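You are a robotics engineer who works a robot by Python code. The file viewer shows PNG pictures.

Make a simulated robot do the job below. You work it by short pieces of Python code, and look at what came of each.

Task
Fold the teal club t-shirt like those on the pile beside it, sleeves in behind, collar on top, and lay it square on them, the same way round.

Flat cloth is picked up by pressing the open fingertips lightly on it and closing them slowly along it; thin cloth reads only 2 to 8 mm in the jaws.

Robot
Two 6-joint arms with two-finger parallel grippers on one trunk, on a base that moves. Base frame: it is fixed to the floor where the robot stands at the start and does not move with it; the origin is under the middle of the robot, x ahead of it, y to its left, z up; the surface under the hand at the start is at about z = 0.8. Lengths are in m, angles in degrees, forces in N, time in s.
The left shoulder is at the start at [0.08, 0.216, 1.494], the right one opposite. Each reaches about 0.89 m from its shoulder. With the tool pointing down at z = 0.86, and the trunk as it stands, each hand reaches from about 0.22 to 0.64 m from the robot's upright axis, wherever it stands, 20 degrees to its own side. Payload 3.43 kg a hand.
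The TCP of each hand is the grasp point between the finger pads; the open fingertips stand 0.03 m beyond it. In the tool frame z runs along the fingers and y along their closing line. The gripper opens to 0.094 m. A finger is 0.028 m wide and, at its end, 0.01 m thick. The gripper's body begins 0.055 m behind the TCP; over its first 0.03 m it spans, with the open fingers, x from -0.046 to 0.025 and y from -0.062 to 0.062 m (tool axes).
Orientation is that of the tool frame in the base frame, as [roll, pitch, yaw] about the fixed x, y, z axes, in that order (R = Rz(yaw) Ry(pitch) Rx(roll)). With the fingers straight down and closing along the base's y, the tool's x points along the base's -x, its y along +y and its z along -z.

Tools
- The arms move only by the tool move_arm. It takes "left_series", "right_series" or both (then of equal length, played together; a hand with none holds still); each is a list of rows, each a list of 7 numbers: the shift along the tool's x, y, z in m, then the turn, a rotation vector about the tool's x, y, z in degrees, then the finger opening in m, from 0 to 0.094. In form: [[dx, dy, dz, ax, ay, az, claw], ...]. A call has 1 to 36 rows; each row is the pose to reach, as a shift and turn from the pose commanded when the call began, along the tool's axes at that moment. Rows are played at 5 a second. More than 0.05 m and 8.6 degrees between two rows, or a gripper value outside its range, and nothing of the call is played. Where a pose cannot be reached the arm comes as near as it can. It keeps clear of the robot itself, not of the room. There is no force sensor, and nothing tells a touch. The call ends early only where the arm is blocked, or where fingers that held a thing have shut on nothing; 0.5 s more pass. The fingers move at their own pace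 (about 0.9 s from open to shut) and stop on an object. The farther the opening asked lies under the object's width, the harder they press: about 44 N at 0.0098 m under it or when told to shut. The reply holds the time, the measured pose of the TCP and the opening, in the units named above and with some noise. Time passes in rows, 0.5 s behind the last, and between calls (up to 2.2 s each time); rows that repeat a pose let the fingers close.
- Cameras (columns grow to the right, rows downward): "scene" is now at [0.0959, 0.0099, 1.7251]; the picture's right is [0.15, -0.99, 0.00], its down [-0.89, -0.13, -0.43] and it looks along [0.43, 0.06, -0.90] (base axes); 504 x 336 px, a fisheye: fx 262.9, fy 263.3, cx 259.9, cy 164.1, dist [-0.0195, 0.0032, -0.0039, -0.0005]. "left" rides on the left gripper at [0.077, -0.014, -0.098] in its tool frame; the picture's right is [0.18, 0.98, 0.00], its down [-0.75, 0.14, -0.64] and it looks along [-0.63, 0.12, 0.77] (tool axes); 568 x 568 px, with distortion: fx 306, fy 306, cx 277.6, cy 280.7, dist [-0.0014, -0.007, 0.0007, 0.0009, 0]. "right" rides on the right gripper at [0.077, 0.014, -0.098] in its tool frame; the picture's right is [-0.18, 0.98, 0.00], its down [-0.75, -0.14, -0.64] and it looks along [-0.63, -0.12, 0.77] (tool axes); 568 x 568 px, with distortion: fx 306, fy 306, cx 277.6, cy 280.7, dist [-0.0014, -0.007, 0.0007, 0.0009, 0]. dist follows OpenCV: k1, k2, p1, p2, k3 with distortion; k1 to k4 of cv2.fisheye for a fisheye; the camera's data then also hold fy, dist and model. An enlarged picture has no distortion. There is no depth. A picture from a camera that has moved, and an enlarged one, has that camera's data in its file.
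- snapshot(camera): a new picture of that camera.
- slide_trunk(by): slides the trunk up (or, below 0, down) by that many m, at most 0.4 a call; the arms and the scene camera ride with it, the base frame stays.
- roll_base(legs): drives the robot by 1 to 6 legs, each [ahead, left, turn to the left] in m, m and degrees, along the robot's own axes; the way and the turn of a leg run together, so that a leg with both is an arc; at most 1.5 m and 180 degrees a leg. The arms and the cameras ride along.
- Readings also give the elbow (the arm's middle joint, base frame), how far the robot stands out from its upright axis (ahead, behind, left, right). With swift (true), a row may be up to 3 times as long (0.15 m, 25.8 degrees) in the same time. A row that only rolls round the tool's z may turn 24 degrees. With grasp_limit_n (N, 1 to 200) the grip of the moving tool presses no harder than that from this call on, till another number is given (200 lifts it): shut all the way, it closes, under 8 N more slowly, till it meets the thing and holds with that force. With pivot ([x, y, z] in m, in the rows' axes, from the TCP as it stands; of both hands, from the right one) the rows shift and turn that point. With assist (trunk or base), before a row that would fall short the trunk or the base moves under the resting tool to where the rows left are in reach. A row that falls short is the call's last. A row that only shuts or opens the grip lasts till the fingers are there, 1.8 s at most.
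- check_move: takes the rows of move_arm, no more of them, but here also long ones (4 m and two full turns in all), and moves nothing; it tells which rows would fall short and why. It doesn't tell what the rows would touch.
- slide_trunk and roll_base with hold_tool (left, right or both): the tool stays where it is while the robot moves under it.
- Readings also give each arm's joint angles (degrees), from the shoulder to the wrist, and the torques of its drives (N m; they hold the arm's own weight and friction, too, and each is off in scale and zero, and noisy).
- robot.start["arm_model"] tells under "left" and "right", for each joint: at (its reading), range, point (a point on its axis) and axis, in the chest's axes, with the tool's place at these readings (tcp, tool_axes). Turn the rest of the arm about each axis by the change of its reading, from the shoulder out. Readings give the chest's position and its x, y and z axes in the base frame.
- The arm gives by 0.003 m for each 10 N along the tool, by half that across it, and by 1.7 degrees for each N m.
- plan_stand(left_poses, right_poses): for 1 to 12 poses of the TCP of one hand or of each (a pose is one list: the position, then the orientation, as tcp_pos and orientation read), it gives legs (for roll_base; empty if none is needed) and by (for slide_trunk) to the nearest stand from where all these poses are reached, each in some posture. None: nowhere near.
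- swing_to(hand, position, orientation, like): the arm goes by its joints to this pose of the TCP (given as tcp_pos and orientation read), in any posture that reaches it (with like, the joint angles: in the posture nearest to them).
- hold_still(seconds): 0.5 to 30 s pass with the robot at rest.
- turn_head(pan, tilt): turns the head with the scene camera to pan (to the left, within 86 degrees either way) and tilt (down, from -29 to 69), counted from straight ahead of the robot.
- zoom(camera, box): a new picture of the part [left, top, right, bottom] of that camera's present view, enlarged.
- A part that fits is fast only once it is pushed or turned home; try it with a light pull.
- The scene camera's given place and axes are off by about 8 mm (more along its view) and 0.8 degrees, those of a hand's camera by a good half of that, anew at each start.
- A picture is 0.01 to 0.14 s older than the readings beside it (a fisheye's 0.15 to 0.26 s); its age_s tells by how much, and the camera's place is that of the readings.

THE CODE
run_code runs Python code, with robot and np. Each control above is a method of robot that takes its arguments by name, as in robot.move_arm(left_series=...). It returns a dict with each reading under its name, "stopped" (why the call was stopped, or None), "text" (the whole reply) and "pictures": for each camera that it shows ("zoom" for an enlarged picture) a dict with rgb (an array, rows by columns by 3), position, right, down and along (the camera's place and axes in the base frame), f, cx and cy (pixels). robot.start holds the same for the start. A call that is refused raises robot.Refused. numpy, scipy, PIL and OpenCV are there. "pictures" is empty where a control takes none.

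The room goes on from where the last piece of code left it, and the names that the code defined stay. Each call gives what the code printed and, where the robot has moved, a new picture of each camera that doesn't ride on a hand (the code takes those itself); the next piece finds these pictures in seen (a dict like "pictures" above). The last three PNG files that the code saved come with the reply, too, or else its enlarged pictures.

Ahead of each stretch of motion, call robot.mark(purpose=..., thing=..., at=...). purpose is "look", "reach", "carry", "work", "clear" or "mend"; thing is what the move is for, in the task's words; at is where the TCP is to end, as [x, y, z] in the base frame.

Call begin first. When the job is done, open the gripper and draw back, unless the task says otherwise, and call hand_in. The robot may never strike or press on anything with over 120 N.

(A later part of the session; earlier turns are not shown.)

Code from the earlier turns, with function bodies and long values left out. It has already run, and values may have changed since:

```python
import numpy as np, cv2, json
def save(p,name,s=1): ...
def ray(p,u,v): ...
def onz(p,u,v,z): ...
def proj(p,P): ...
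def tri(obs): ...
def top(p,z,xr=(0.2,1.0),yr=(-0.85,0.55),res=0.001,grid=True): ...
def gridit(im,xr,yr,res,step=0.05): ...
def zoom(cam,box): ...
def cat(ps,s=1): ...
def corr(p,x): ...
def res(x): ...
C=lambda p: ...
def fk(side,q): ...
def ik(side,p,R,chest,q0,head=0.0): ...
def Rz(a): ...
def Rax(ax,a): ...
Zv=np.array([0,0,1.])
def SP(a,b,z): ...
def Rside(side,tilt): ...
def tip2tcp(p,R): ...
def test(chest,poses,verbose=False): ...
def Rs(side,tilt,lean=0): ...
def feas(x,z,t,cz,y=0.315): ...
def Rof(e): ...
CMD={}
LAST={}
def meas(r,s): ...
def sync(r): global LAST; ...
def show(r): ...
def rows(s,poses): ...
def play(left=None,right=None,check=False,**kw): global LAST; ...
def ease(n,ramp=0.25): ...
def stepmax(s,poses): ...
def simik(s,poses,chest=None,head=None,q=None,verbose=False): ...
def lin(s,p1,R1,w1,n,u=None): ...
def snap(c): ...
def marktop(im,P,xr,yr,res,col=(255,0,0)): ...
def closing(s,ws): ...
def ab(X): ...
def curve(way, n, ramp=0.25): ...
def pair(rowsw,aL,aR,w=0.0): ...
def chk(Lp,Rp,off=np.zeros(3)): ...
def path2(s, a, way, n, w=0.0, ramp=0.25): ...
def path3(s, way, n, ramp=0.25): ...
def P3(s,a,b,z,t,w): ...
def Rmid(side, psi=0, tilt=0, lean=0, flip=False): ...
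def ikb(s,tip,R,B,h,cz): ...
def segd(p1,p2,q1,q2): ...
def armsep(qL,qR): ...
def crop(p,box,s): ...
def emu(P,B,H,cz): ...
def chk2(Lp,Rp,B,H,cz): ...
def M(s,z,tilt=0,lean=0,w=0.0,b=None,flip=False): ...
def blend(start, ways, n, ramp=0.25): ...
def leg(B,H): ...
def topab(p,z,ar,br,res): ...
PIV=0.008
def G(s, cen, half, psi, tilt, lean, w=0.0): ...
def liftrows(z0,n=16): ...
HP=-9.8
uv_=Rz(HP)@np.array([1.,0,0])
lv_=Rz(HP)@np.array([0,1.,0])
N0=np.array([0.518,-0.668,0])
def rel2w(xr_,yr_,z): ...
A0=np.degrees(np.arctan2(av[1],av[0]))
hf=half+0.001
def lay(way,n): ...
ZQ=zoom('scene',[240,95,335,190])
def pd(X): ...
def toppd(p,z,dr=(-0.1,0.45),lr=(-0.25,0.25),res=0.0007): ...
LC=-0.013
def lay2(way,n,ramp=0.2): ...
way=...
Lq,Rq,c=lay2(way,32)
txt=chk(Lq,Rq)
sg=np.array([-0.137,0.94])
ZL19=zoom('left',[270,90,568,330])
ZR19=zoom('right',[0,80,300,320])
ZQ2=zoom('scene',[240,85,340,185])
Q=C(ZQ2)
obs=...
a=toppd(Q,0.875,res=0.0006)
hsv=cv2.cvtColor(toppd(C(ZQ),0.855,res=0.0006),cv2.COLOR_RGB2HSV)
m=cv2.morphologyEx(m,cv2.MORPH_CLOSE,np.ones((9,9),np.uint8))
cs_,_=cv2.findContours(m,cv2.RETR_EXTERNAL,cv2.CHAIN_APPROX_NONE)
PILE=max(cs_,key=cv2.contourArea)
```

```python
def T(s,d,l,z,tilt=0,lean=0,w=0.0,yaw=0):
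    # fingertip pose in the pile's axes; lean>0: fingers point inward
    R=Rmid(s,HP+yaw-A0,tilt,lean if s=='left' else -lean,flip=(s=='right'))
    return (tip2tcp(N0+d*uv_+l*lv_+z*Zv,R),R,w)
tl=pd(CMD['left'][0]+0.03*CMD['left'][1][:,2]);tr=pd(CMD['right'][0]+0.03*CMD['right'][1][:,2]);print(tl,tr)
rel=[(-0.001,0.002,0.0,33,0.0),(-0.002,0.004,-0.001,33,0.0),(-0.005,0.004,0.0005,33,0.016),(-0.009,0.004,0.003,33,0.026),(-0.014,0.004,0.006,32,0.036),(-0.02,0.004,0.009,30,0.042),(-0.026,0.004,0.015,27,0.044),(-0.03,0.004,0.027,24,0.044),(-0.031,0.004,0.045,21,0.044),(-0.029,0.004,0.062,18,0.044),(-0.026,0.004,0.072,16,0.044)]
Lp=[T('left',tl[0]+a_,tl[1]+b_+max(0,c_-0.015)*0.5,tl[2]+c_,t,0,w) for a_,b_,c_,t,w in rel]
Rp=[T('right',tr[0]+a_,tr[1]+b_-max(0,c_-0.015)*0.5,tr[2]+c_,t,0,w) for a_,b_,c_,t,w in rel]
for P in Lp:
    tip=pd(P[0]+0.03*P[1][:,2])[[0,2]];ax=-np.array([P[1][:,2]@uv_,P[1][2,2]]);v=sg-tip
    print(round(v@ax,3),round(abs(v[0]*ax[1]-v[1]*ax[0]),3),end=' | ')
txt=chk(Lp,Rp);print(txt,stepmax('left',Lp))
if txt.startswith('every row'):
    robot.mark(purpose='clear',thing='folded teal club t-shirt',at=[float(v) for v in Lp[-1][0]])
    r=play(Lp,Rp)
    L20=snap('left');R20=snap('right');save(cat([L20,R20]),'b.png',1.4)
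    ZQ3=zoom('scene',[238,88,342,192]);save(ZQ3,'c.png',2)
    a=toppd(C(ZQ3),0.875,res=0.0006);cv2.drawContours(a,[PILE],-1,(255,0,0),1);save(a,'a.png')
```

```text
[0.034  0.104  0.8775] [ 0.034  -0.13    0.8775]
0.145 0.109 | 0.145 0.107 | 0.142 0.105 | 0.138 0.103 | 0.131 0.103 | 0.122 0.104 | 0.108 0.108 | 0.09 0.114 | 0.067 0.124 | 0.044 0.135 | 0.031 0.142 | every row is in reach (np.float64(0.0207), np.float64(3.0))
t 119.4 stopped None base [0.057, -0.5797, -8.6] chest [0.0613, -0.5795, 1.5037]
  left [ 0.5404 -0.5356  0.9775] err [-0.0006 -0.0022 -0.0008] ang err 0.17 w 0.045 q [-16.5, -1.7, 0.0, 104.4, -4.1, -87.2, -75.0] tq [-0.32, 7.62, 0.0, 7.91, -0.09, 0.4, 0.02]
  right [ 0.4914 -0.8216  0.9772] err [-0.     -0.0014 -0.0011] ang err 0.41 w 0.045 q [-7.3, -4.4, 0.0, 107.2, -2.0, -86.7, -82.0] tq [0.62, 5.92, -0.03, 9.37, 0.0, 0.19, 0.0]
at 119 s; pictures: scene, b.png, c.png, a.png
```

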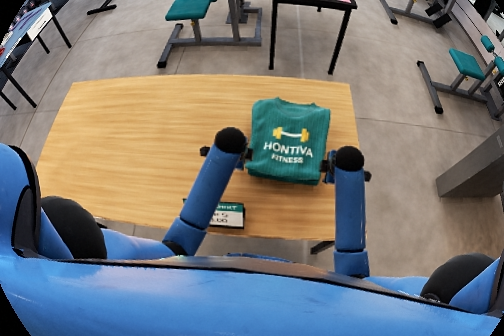

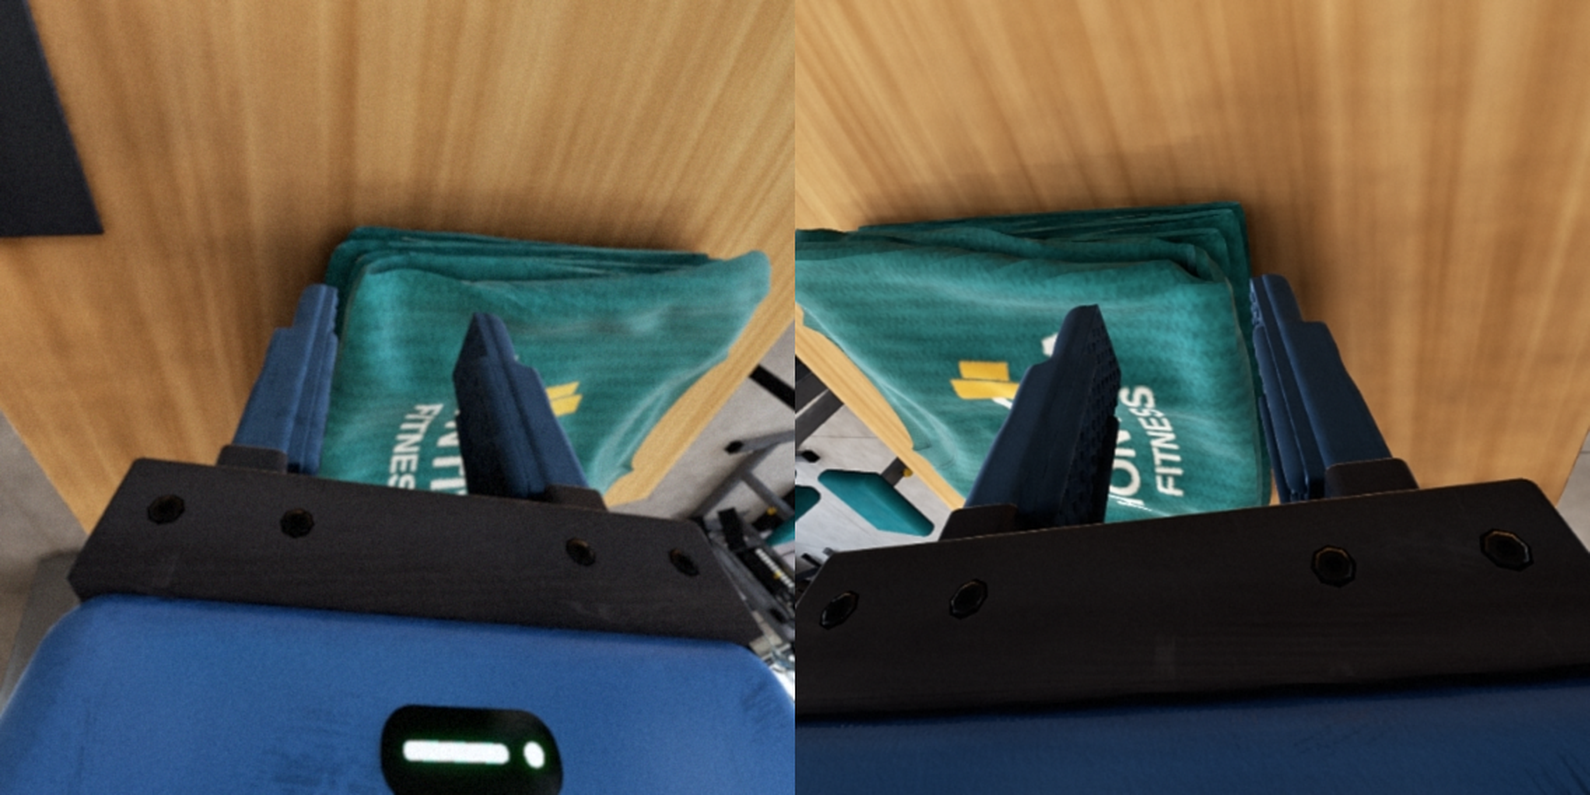

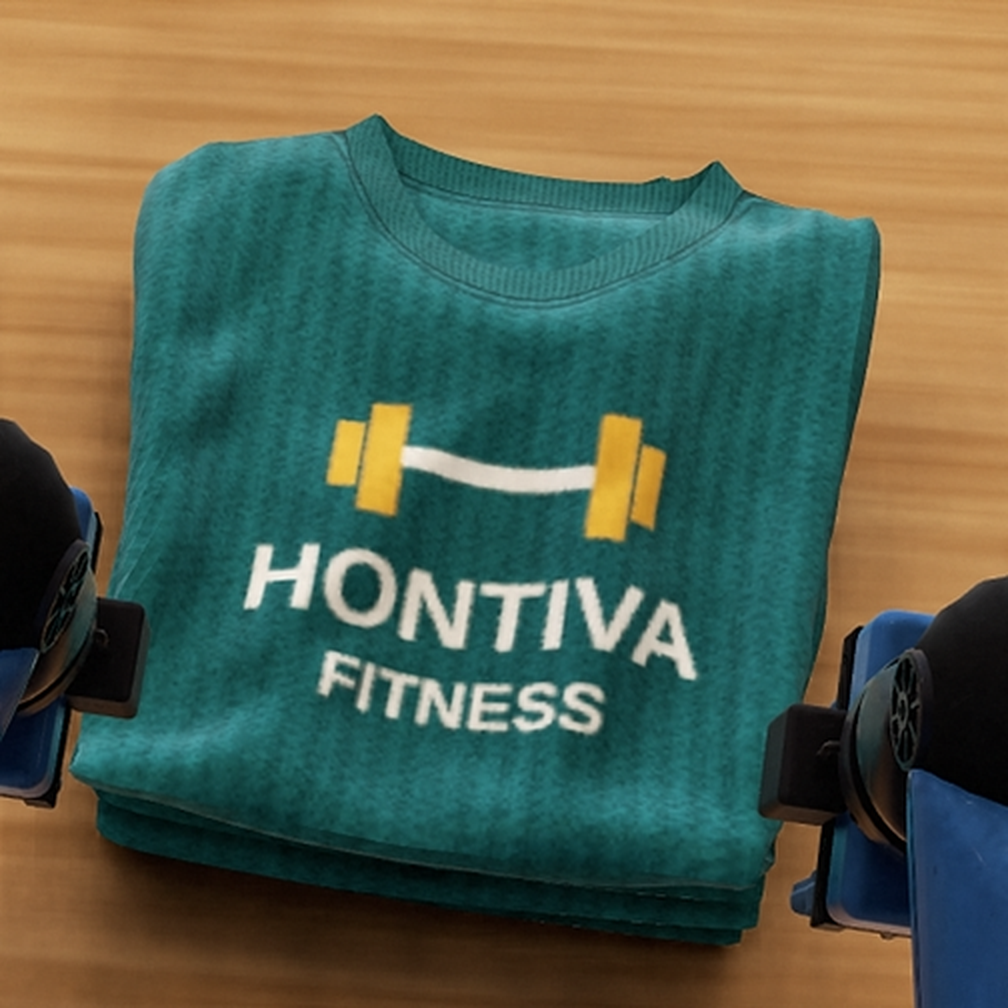

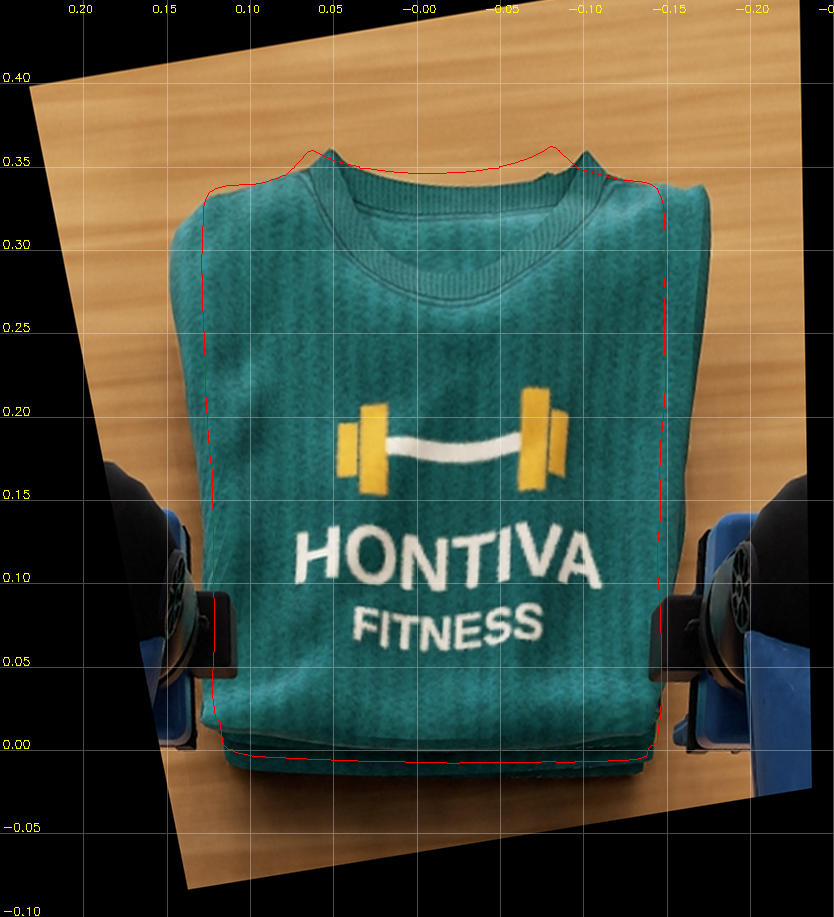

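```python
dL,dR=0.292,0.305
Lp=blend(CMD['left'],[T('left',0.15,0.165,0.965,20,0,0.015),T('left',dL,0.18,0.975,25,0,0.0)],12)
Rp=blend(CMD['right'],[T('right',0.16,-0.195,0.965,20,0,0.015),T('right',dR,-0.208,0.975,25,0,0.0)],12)
txt=chk(Lp,Rp);print(txt,stepmax('left',Lp))
x,y,h=LAST['robot x, y, heading']
print(chk2([T('left',dL,0.18,0.855,25),T('left',dL,0.126,0.868,25)],[T('right',dR,-0.208,0.855,25),T('right',dR,-0.146,0.868,25)],[x,y],h,1.384))
```

```text
every row is in reach (np.float64(0.0296), np.float64(1.06))
every row is in reach
at 119 s; pictures: scene
```

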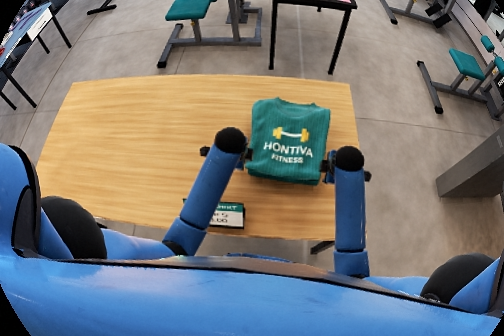

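```python
robot.mark(purpose='reach',thing="folded teal club t-shirt (its two shoulders, to square them with the pile)",at=[float(v) for v in T('left',dL,0.18,0.855,25)[0]])
r=play(Lp,Rp)
L21=snap('left');R21=snap('right')
r=robot.slide_trunk(by=-0.12);sync(r);show(r)
for s in ('left','right'): print(s,pd(CMD[s][0]+0.03*CMD[s][1][:,2]))
L22=snap('left');R22=snap('right')
save(cat([L21,R21]),'a.png',1.4);save(cat([L22,R22]),'b.png',1.4)
ZQ4=zoom('scene',[225,55,365,195]);save(ZQ4,'c.png',2)
```

```text
t 122.8 stopped None base [0.057, -0.5797, -8.6] chest [0.0619, -0.5795, 1.5037]
  left [ 0.8232 -0.5401  1.0022] err [-0.0007 -0.0019  0.    ] ang err 0.36 w 0.0 q [-5.8, 42.6, 0.0, 40.9, -2.2, -58.6, -84.8] tq [-0.19, 19.37, 0.05, 7.63, -0.03, 0.45, 0.13]
  right [ 0.7708 -0.9238  1.0017] err [ 0.0001 -0.0011 -0.0005] ang err 0.14 w 0.0 q [1.6, 43.5, 0.0, 38.9, 0.4, -57.3, -90.6] tq [-0.05, 15.19, -0.01, 9.55, -0.04, 0.24, 0.03]
t 124.8 stopped None base [0.057, -0.5797, -8.6] chest [0.061, -0.5795, 1.3833]
  left [ 0.8231 -0.5401  0.883 ] err [0. 0. 0.] ang err 0.0 w 0.0 q [-5.8, 42.7, 0.0, 40.8, -2.2, -58.7, -84.8] tq [0.11, 19.39, -0.12, 7.19, -0.02, 0.67, 0.07]
  right [ 0.7704 -0.9244  0.8827] err [0. 0. 0.] ang err 0.0 w 0.0 q [1.6, 43.6, 0.0, 39.0, 0.4, -57.4, -90.7] tq [0.15, 15.48, -0.12, 9.03, 0.03, 0.32, -0.01]
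left [0.2915 0.1779 0.8558]
right [ 0.3051 -0.2097  0.8555]
at 125 s; pictures: scene, a.png, b.png, c.png
```

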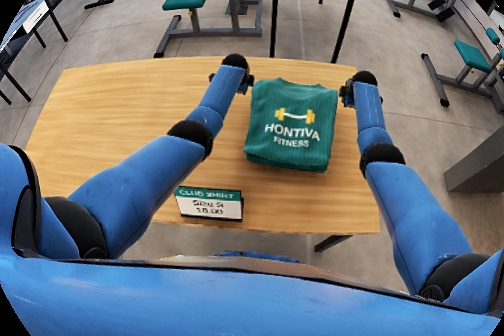

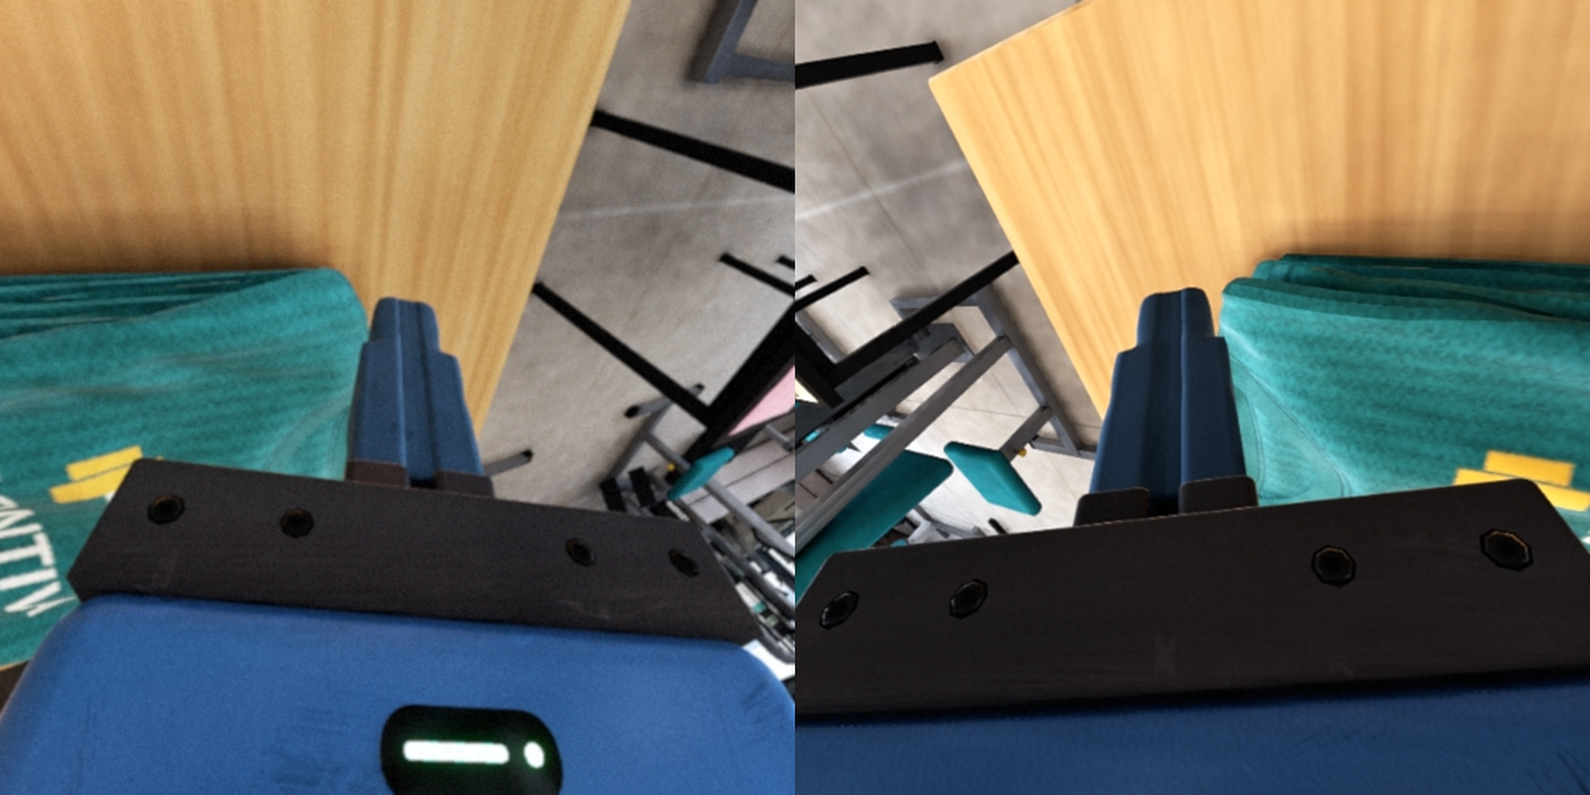

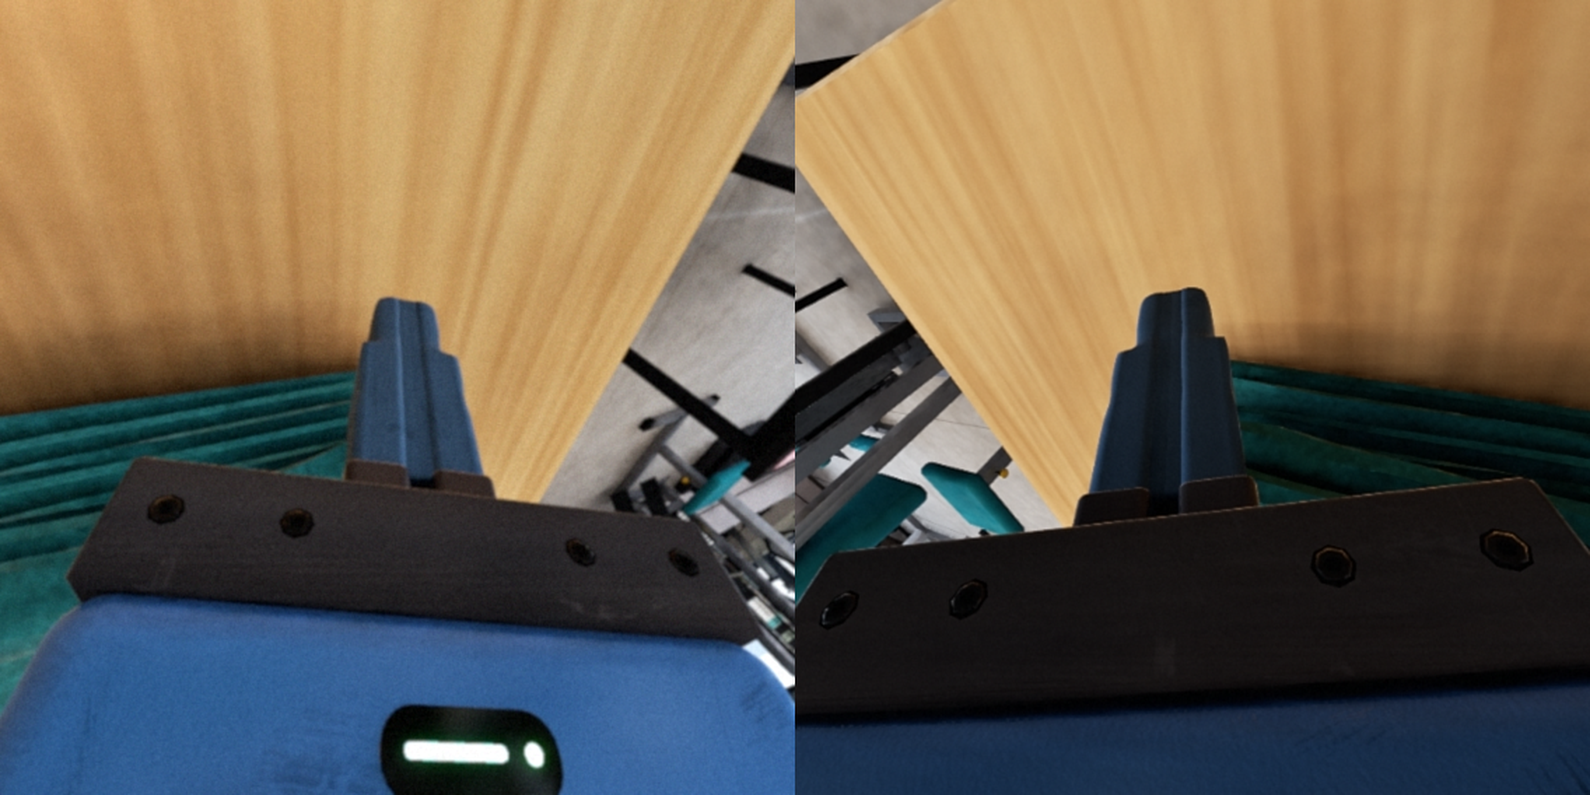

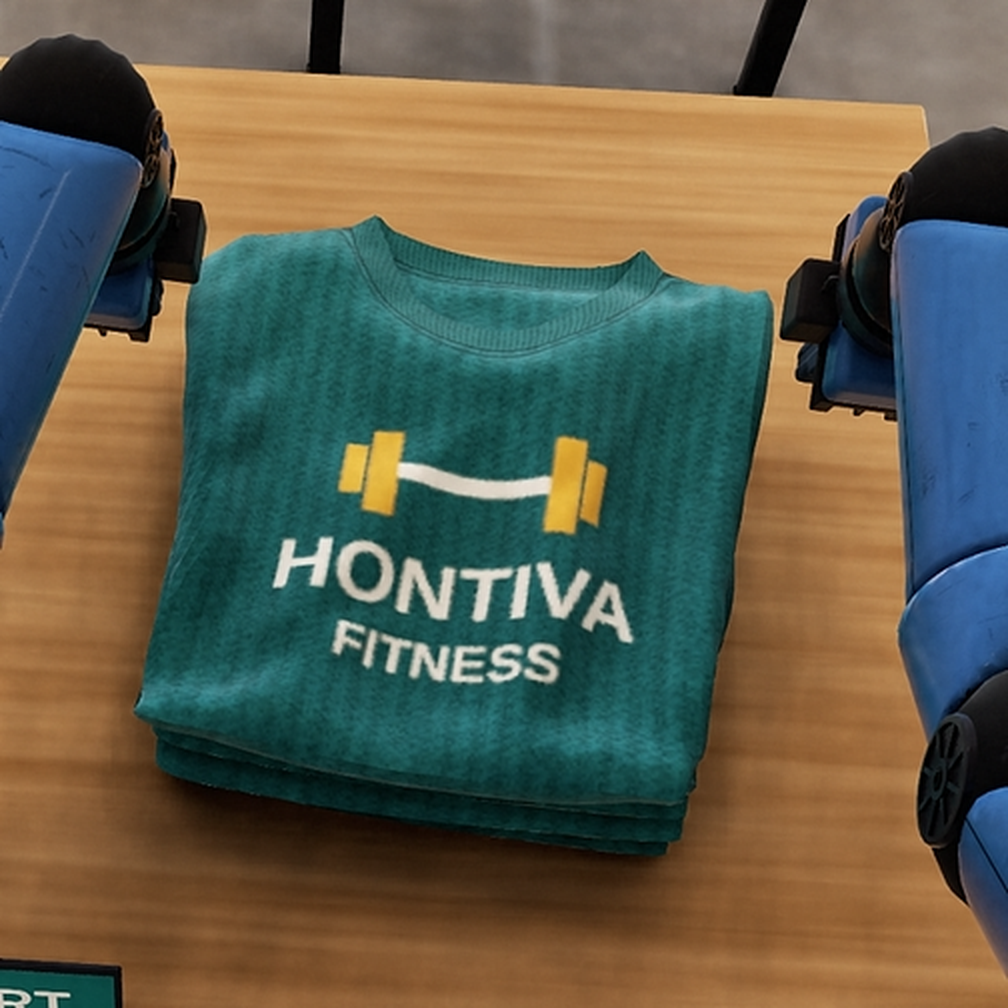

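```python
def onl(p,u,v,l):
    o,d=ray(p,u,v);return o+d*(l-(o-N0)@lv_)/(d@lv_)
for u,v,l in ((325,268,0.147),(270,277,0.146),(200,297,0.139),(100,322,0.132)): print('L nose',pd(onl(L21,u/1.4,v/1.4,l)))
for u,v,l in ((1260,263,-0.178),(1320,264,-0.176),(1400,282,-0.172),(1235,280,-0.172),(1300,285,-0.171),(1400,303,-0.168)): print('R nose',pd(onl(R21,(u-795)/1.4,v/1.4,l)))
for u,v in ((350,372),(200,390),(20,413)): print('L pile foot',pd(onl(L22,u/1.4,v/1.4,0.127)),pd(onz(L22,u/1.4,v/1.4,0.803)))
for u,v in ((1235,362),(1400,384),(1580,410)): print('R pile foot',pd(onl(R22,(u-795)/1.4,v/1.4,-0.148)),pd(onz(R22,(u-795)/1.4,v/1.4,0.803)))
def sideview(p,l,res=0.0003):
    D=np.arange(0.15,0.40,res);Zs=np.arange(0.91,0.79,-res);DD,ZZ=np.meshgrid(D,Zs)
    P=N0+DD.reshape(-1,1)*uv_+l*lv_+ZZ.reshape(-1,1)*Zv
    uv=np.nan_to_num(proj(p,P),nan=-10).astype(np.float32)
    im=cv2.remap(p['rgb'],uv[:,0].reshape(DD.shape),uv[:,1].reshape(DD.shape),cv2.INTER_CUBIC)
    im=np.clip(im*1.5,0,255).astype(np.uint8)
    for z in np.arange(0.8,0.91,0.02):
        r_=int((0.91-z)/res);cv2.line(im,(0,r_),(25,r_),(255,255,0),1);cv2.putText(im,'%.2f'%z,(28,r_+4),0,0.4,(255,255,0),1)
    for d in np.arange(0.2,0.4,0.05): cv2.putText(im,'|%.2f'%d,(int((d-0.15)/res),12),0,0.4,(255,255,0),1)
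    return im
save(np.concatenate([np.concatenate([sideview(L22,0.127),sideview(R22,-0.148)],1),np.concatenate([sideview(L21,0.127),sideview(R21,-0.148)],1)],0),'a.png')
```

```text
L nose [0.3076 0.147  0.8652]
L nose [0.2748 0.146  0.872 ]
L nose [0.239  0.139  0.8771]
L nose [0.195  0.132  0.8829]
R nose [ 0.3168 -0.178   0.8589]
R nose [ 0.2839 -0.176   0.8548]
R nose [ 0.2427 -0.172   0.8651]
R nose [ 0.3292 -0.172   0.8688]
R nose [ 0.2913 -0.171   0.8701]
R nose [ 0.241  -0.168   0.8787]
L pile foot [0.2986 0.127  0.8165] [0.3053 0.1154 0.803 ]
L pile foot [0.2309 0.127  0.815 ] [0.2314 0.1168 0.803 ]
L pile foot [0.1698 0.127  0.8143] [0.1657 0.1175 0.803 ]
R pile foot [ 0.3158 -0.148   0.7945] [ 0.3119 -0.1549  0.803 ]
R pile foot [ 0.2354 -0.148   0.7959] [ 0.2355 -0.1538  0.803 ]
R pile foot [ 0.1716 -0.148   0.7981] [ 0.1735 -0.1521  0.803 ]
at 125 s; pictures: a.png
```

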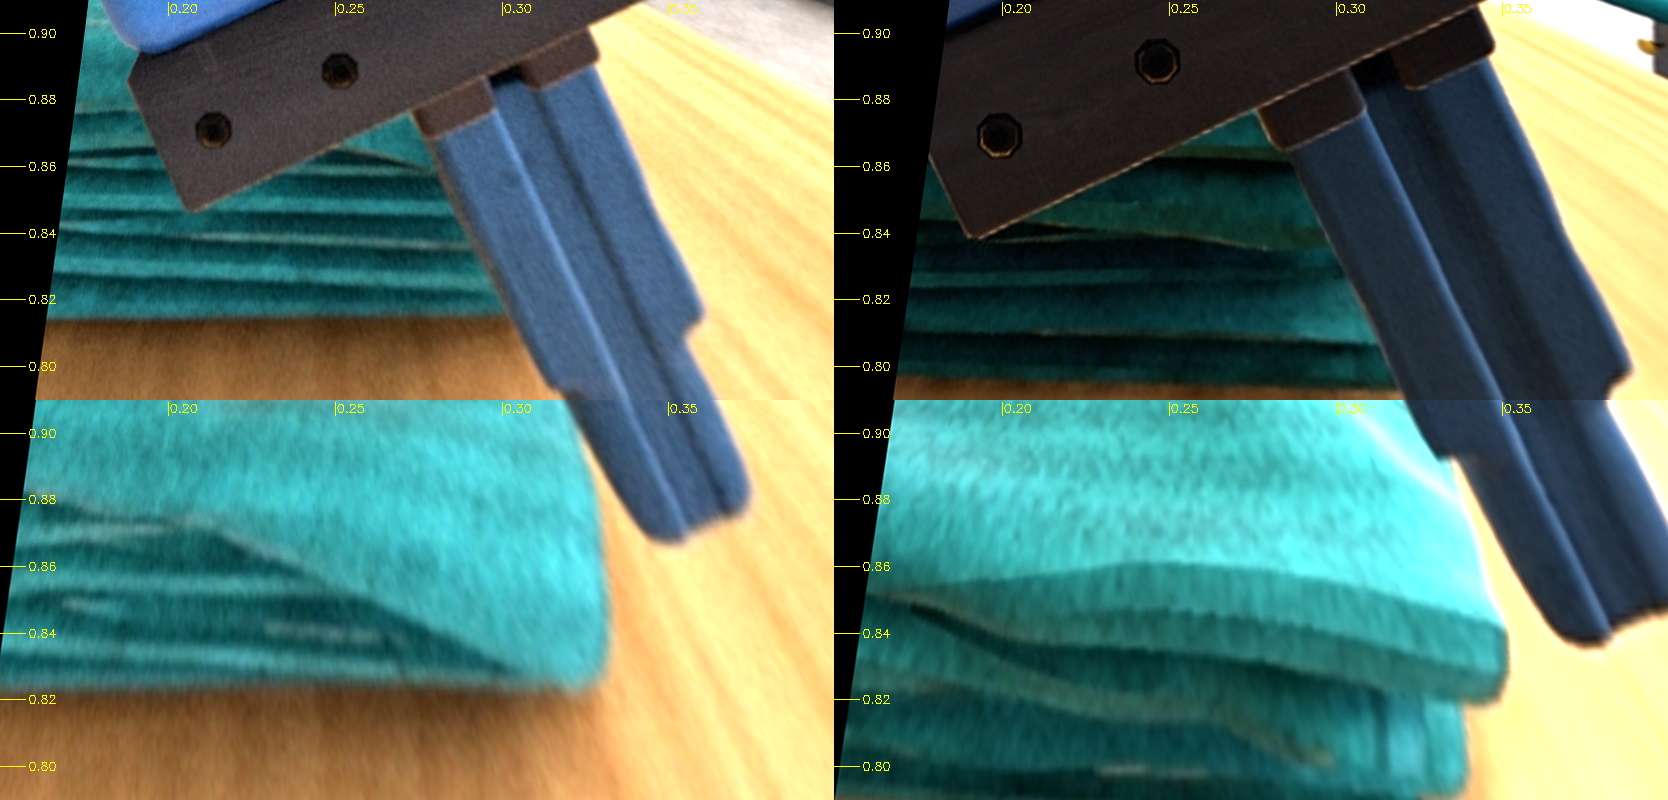

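```python
pl_=[(0.168,0.855),(0.158,0.856),(0.150,0.860),(0.143,0.8655),(0.136,0.867),(0.129,0.867),(0.123,0.867),(0.119,0.867)]
pr_=[(-0.200,0.855),(-0.191,0.856),(-0.183,0.860),(-0.175,0.8655),(-0.167,0.867),(-0.160,0.867),(-0.154,0.867),(-0.150,0.867)]
Lp=[T('left',dL,l,z,25) for l,z in pl_];Rp=[T('right',dR,l,z,25) for l,z in pr_]
txt=chk(Lp,Rp);print(txt)
robot.mark(purpose='work',thing='folded teal club t-shirt: pat the shoulders in square with the pile',at=[float(v) for v in Lp[-1][0]])
r=play(Lp,Rp)
L23=snap('left');R23=snap('right');save(cat([L23,R23]),'b.png',1.4)
ZQ5=zoom('scene',[225,55,365,195]);save(ZQ5,'c.png',2)
```

```text
every row is in reach
t 126.8 stopped None base [0.057, -0.5797, -8.6] chest [0.0612, -0.5794, 1.3833]
  left [ 0.8132 -0.5984  0.8935] err [-0.0003 -0.0001 -0.0007] ang err 0.37 w 0.0 q [-11.7, 44.1, 0.0, 40.0, -5.4, -59.3, -77.4] tq [-0.46, 19.84, 0.52, 7.15, -0.02, 0.5, 0.08]
  right [ 0.7798 -0.8657  0.8935] err [-0.0007 -0.0001 -0.0007] ang err 0.14 w 0.0 q [-4.2, 43.3, 0.0, 41.6, -2.5, -59.8, -84.0] tq [-0.4, 15.22, -0.03, 8.87, 0.15, 0.34, -0.01]
at 128 s; pictures: scene, b.png, c.png
```

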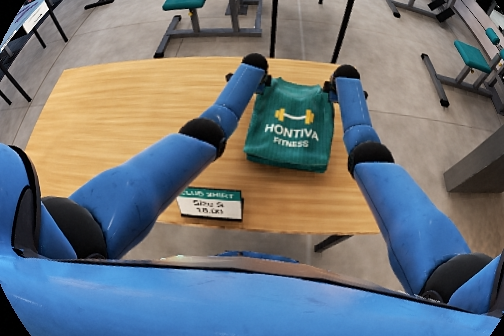

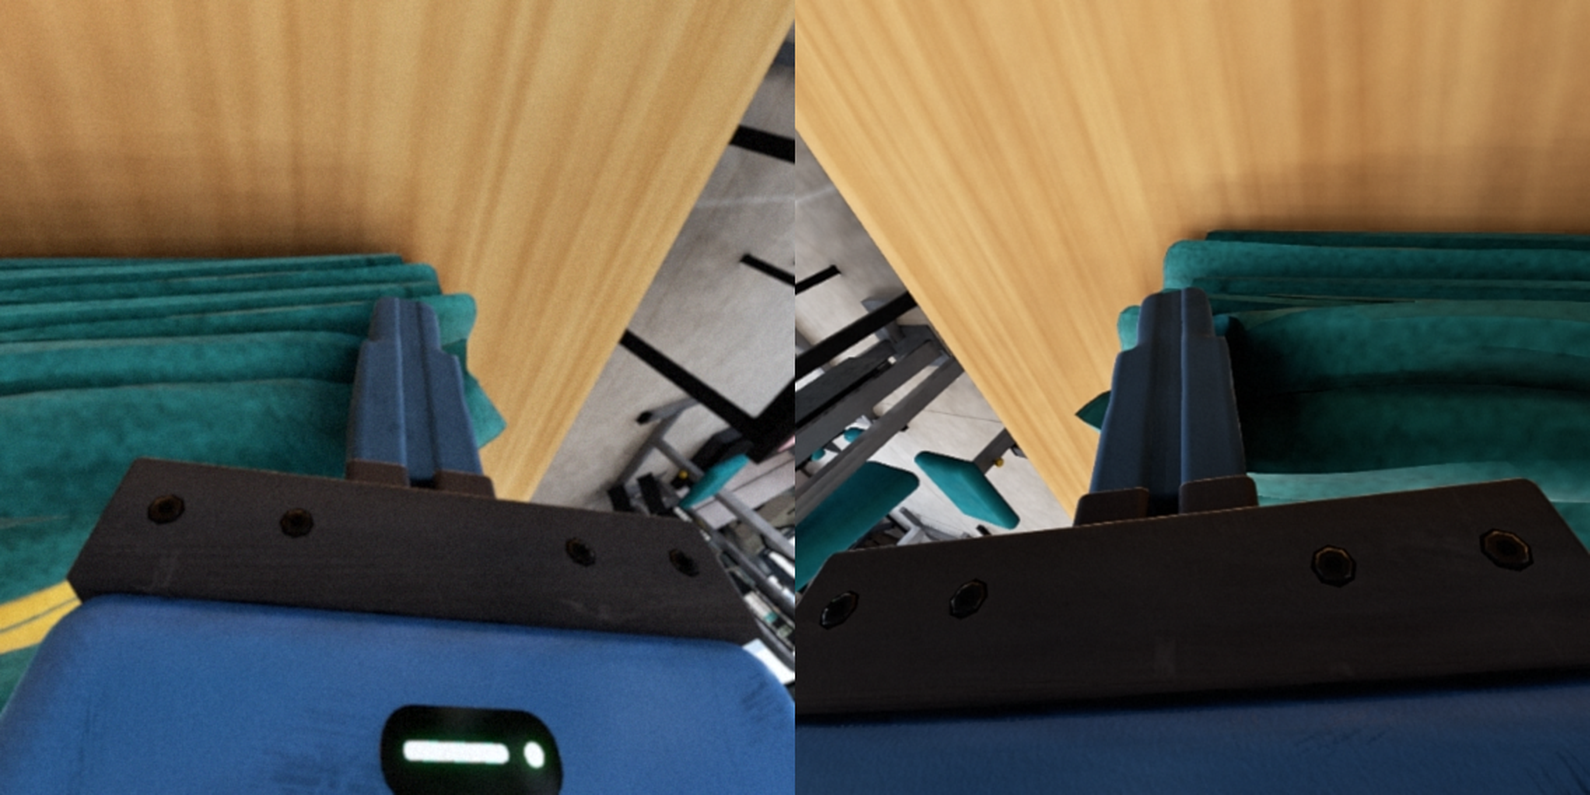

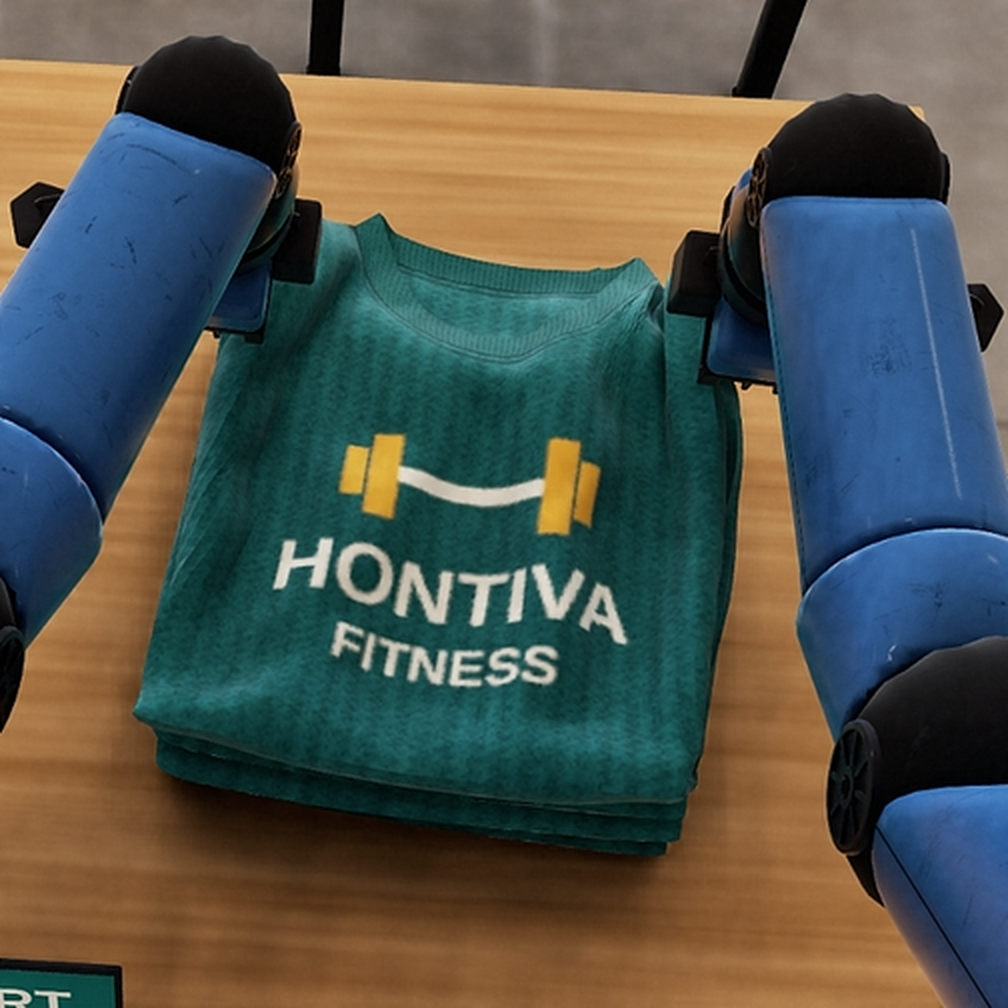

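```python
Lp=lin('left',*T('left',dL,0.185,0.872,25),8);Rp=lin('right',*T('right',dR,-0.215,0.872,25),8)
robot.mark(purpose='clear',thing='folded teal club t-shirt',at=[float(v) for v in Lp[-1][0]])
r=play(Lp,Rp)
L24=snap('left');R24=snap('right');save(cat([L24,R24]),'b.png',1.4)
ZQ6=zoom('scene',[225,55,365,195]);save(ZQ6,'c.png',2)
a=toppd(C(ZQ6),0.875,res=0.0006);cv2.drawContours(a,[PILE],-1,(255,0,0),1)
b=toppd(C(ZQ4),0.875,res=0.0006);cv2.drawContours(b,[PILE],-1,(255,0,0),1);save(np.concatenate([b,a],1),'a.png')
```

```text
t 130.0 stopped None base [0.057, -0.5797, -8.6] chest [0.0615, -0.5795, 1.3833]
  left [ 0.8245 -0.5328  0.8986] err [-0.0002  0.0004 -0.0006] ang err 0.36 w 0.0 q [-5.2, 41.1, 0.0, 46.4, -2.1, -62.3, -85.1] tq [-0.72, 19.4, 0.07, 7.24, -0.11, 0.51, 0.12]
  right [ 0.7692 -0.9299  0.8981] err [-0.0003 -0.0003 -0.0011] ang err 0.22 w 0.0 q [2.2, 42.4, 0.0, 44.1, 0.7, -61.4, -91.3] tq [0.33, 15.12, -0.11, 9.66, -0.01, 0.27, -0.01]
at 130 s; pictures: scene, b.png, c.png, a.png
```

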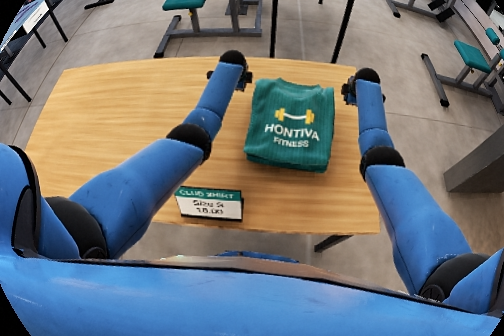

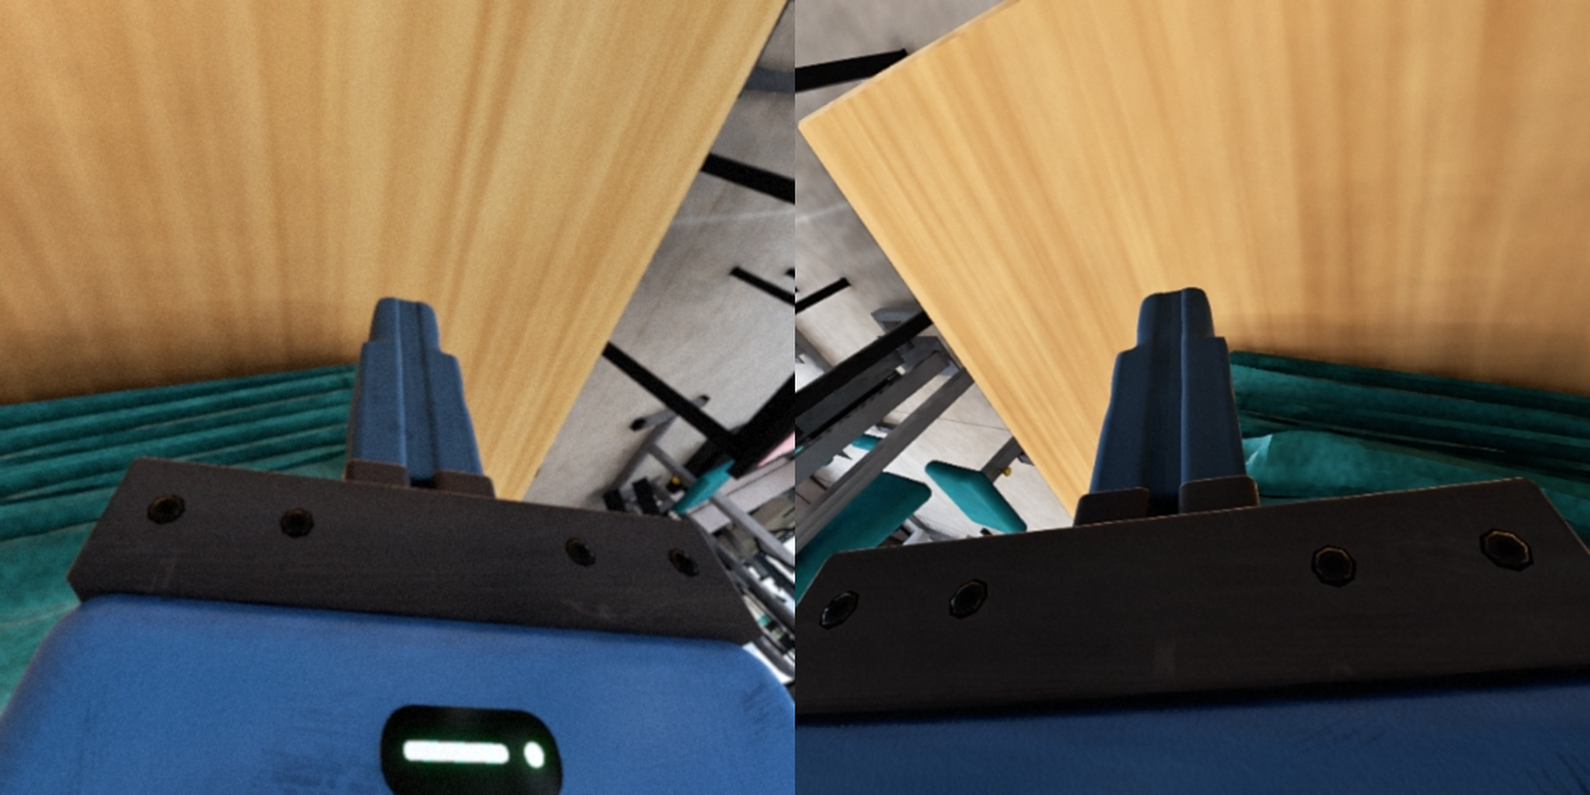

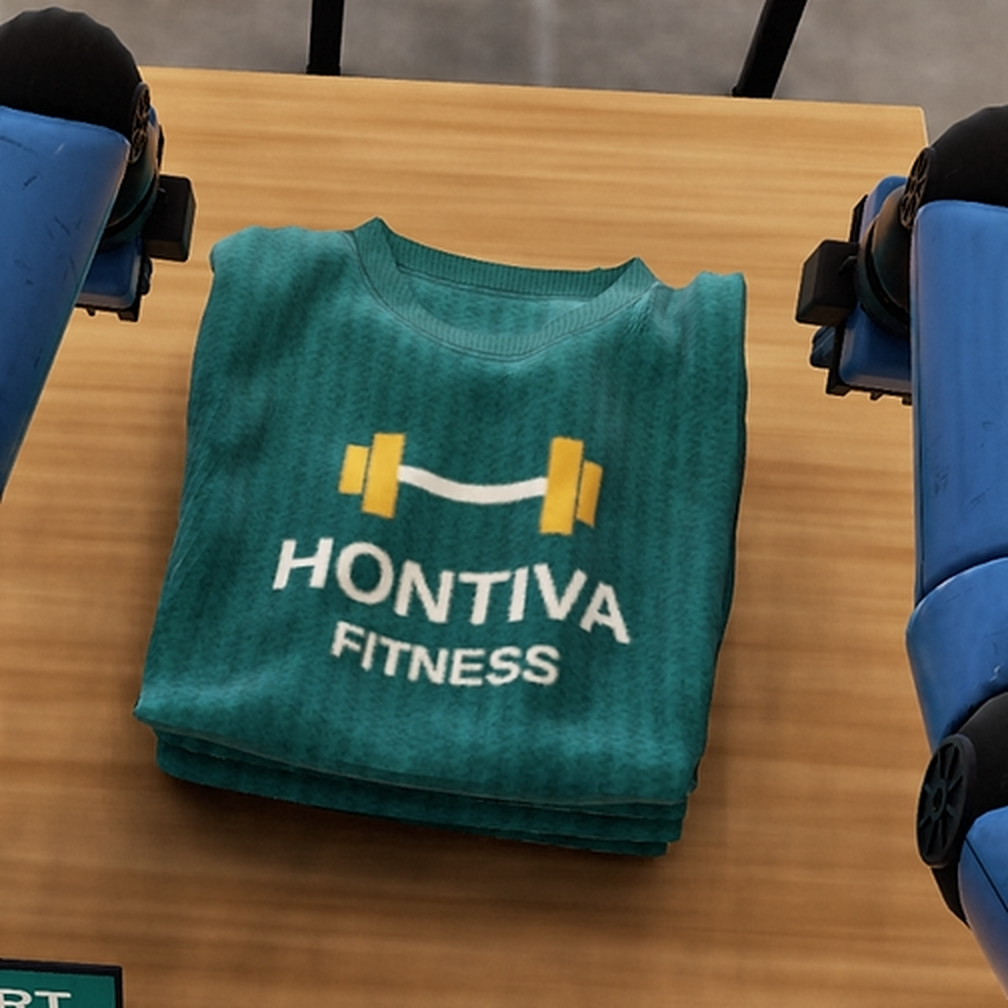

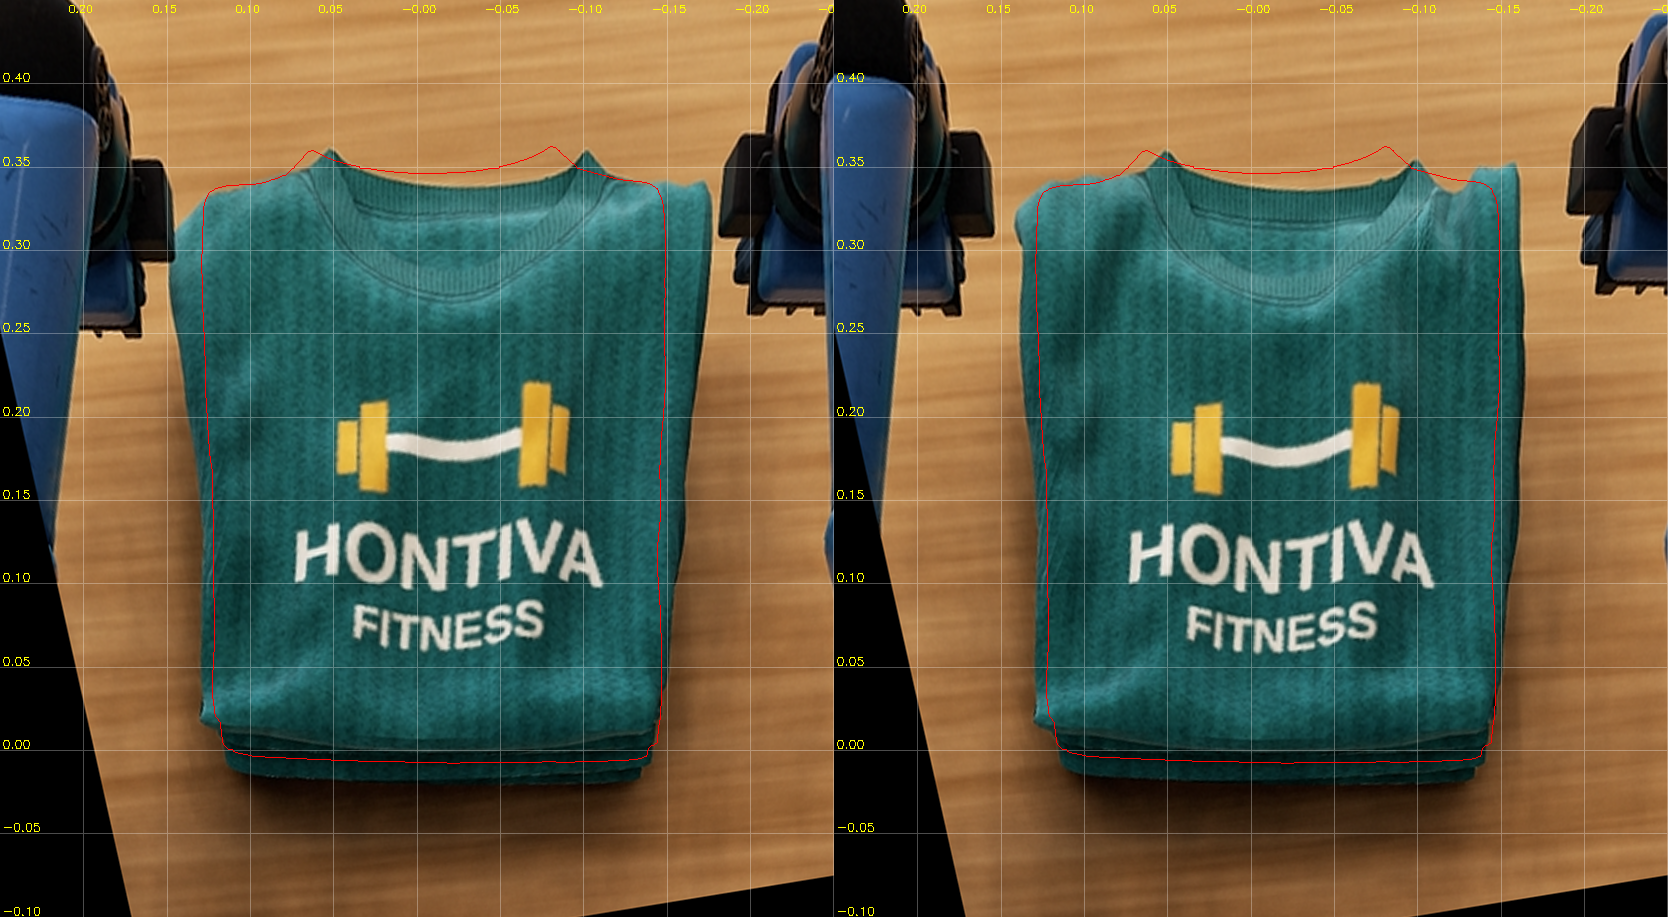

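```python
Lp=blend(CMD['left'],[T('left',dL-0.005,0.197,0.92,26,0,0.04),T('left',0.23,0.215,1.0,32,0,0.094)],9)
Rp=blend(CMD['right'],[T('right',dR-0.005,-0.227,0.92,26,0,0.04),T('right',0.24,-0.245,1.0,32,0,0.094)],9)
txt=chk(Lp,Rp);print(txt,stepmax('left',Lp))
if txt.startswith('every row'):
    robot.mark(purpose='clear',thing='folded teal club t-shirt on the pile',at=[float(v) for v in Lp[-1][0]])
    r=play(Lp,Rp)
    L25=snap('left');R25=snap('right');save(cat([L25,R25]),'b.png',1.4)
    ZQ7=zoom('scene',[235,65,350,180]);save(ZQ7,'c.png',2)
    ZQ8=zoom('scene',[160,50,380,240]);save(ZQ8,'a.png',2)
```

```text
every row is in reach (np.float64(0.0222), np.float64(1.46))
t 132.3 stopped None base [0.057, -0.5797, -8.6] chest [0.0614, -0.5795, 1.3833]
  left [ 0.7641 -0.4932  1.0243] err [-0.0015 -0.0006 -0.0011] ang err 0.3 w 0.0938 q [-2.6, 27.0, 0.0, 92.0, -1.1, -86.8, -88.6] tq [0.07, 16.37, -0.24, 7.49, -0.03, 0.68, 0.0]
  right [ 0.697  -0.9475  1.0245] err [-0.0001  0.0001 -0.0009] ang err 0.36 w 0.094 q [5.6, 27.8, 0.0, 90.7, 2.2, -86.7, -94.2] tq [0.52, 12.78, -0.17, 9.12, 0.13, 0.29, -0.07]
at 132 s; pictures: scene, b.png, c.png, a.png
```

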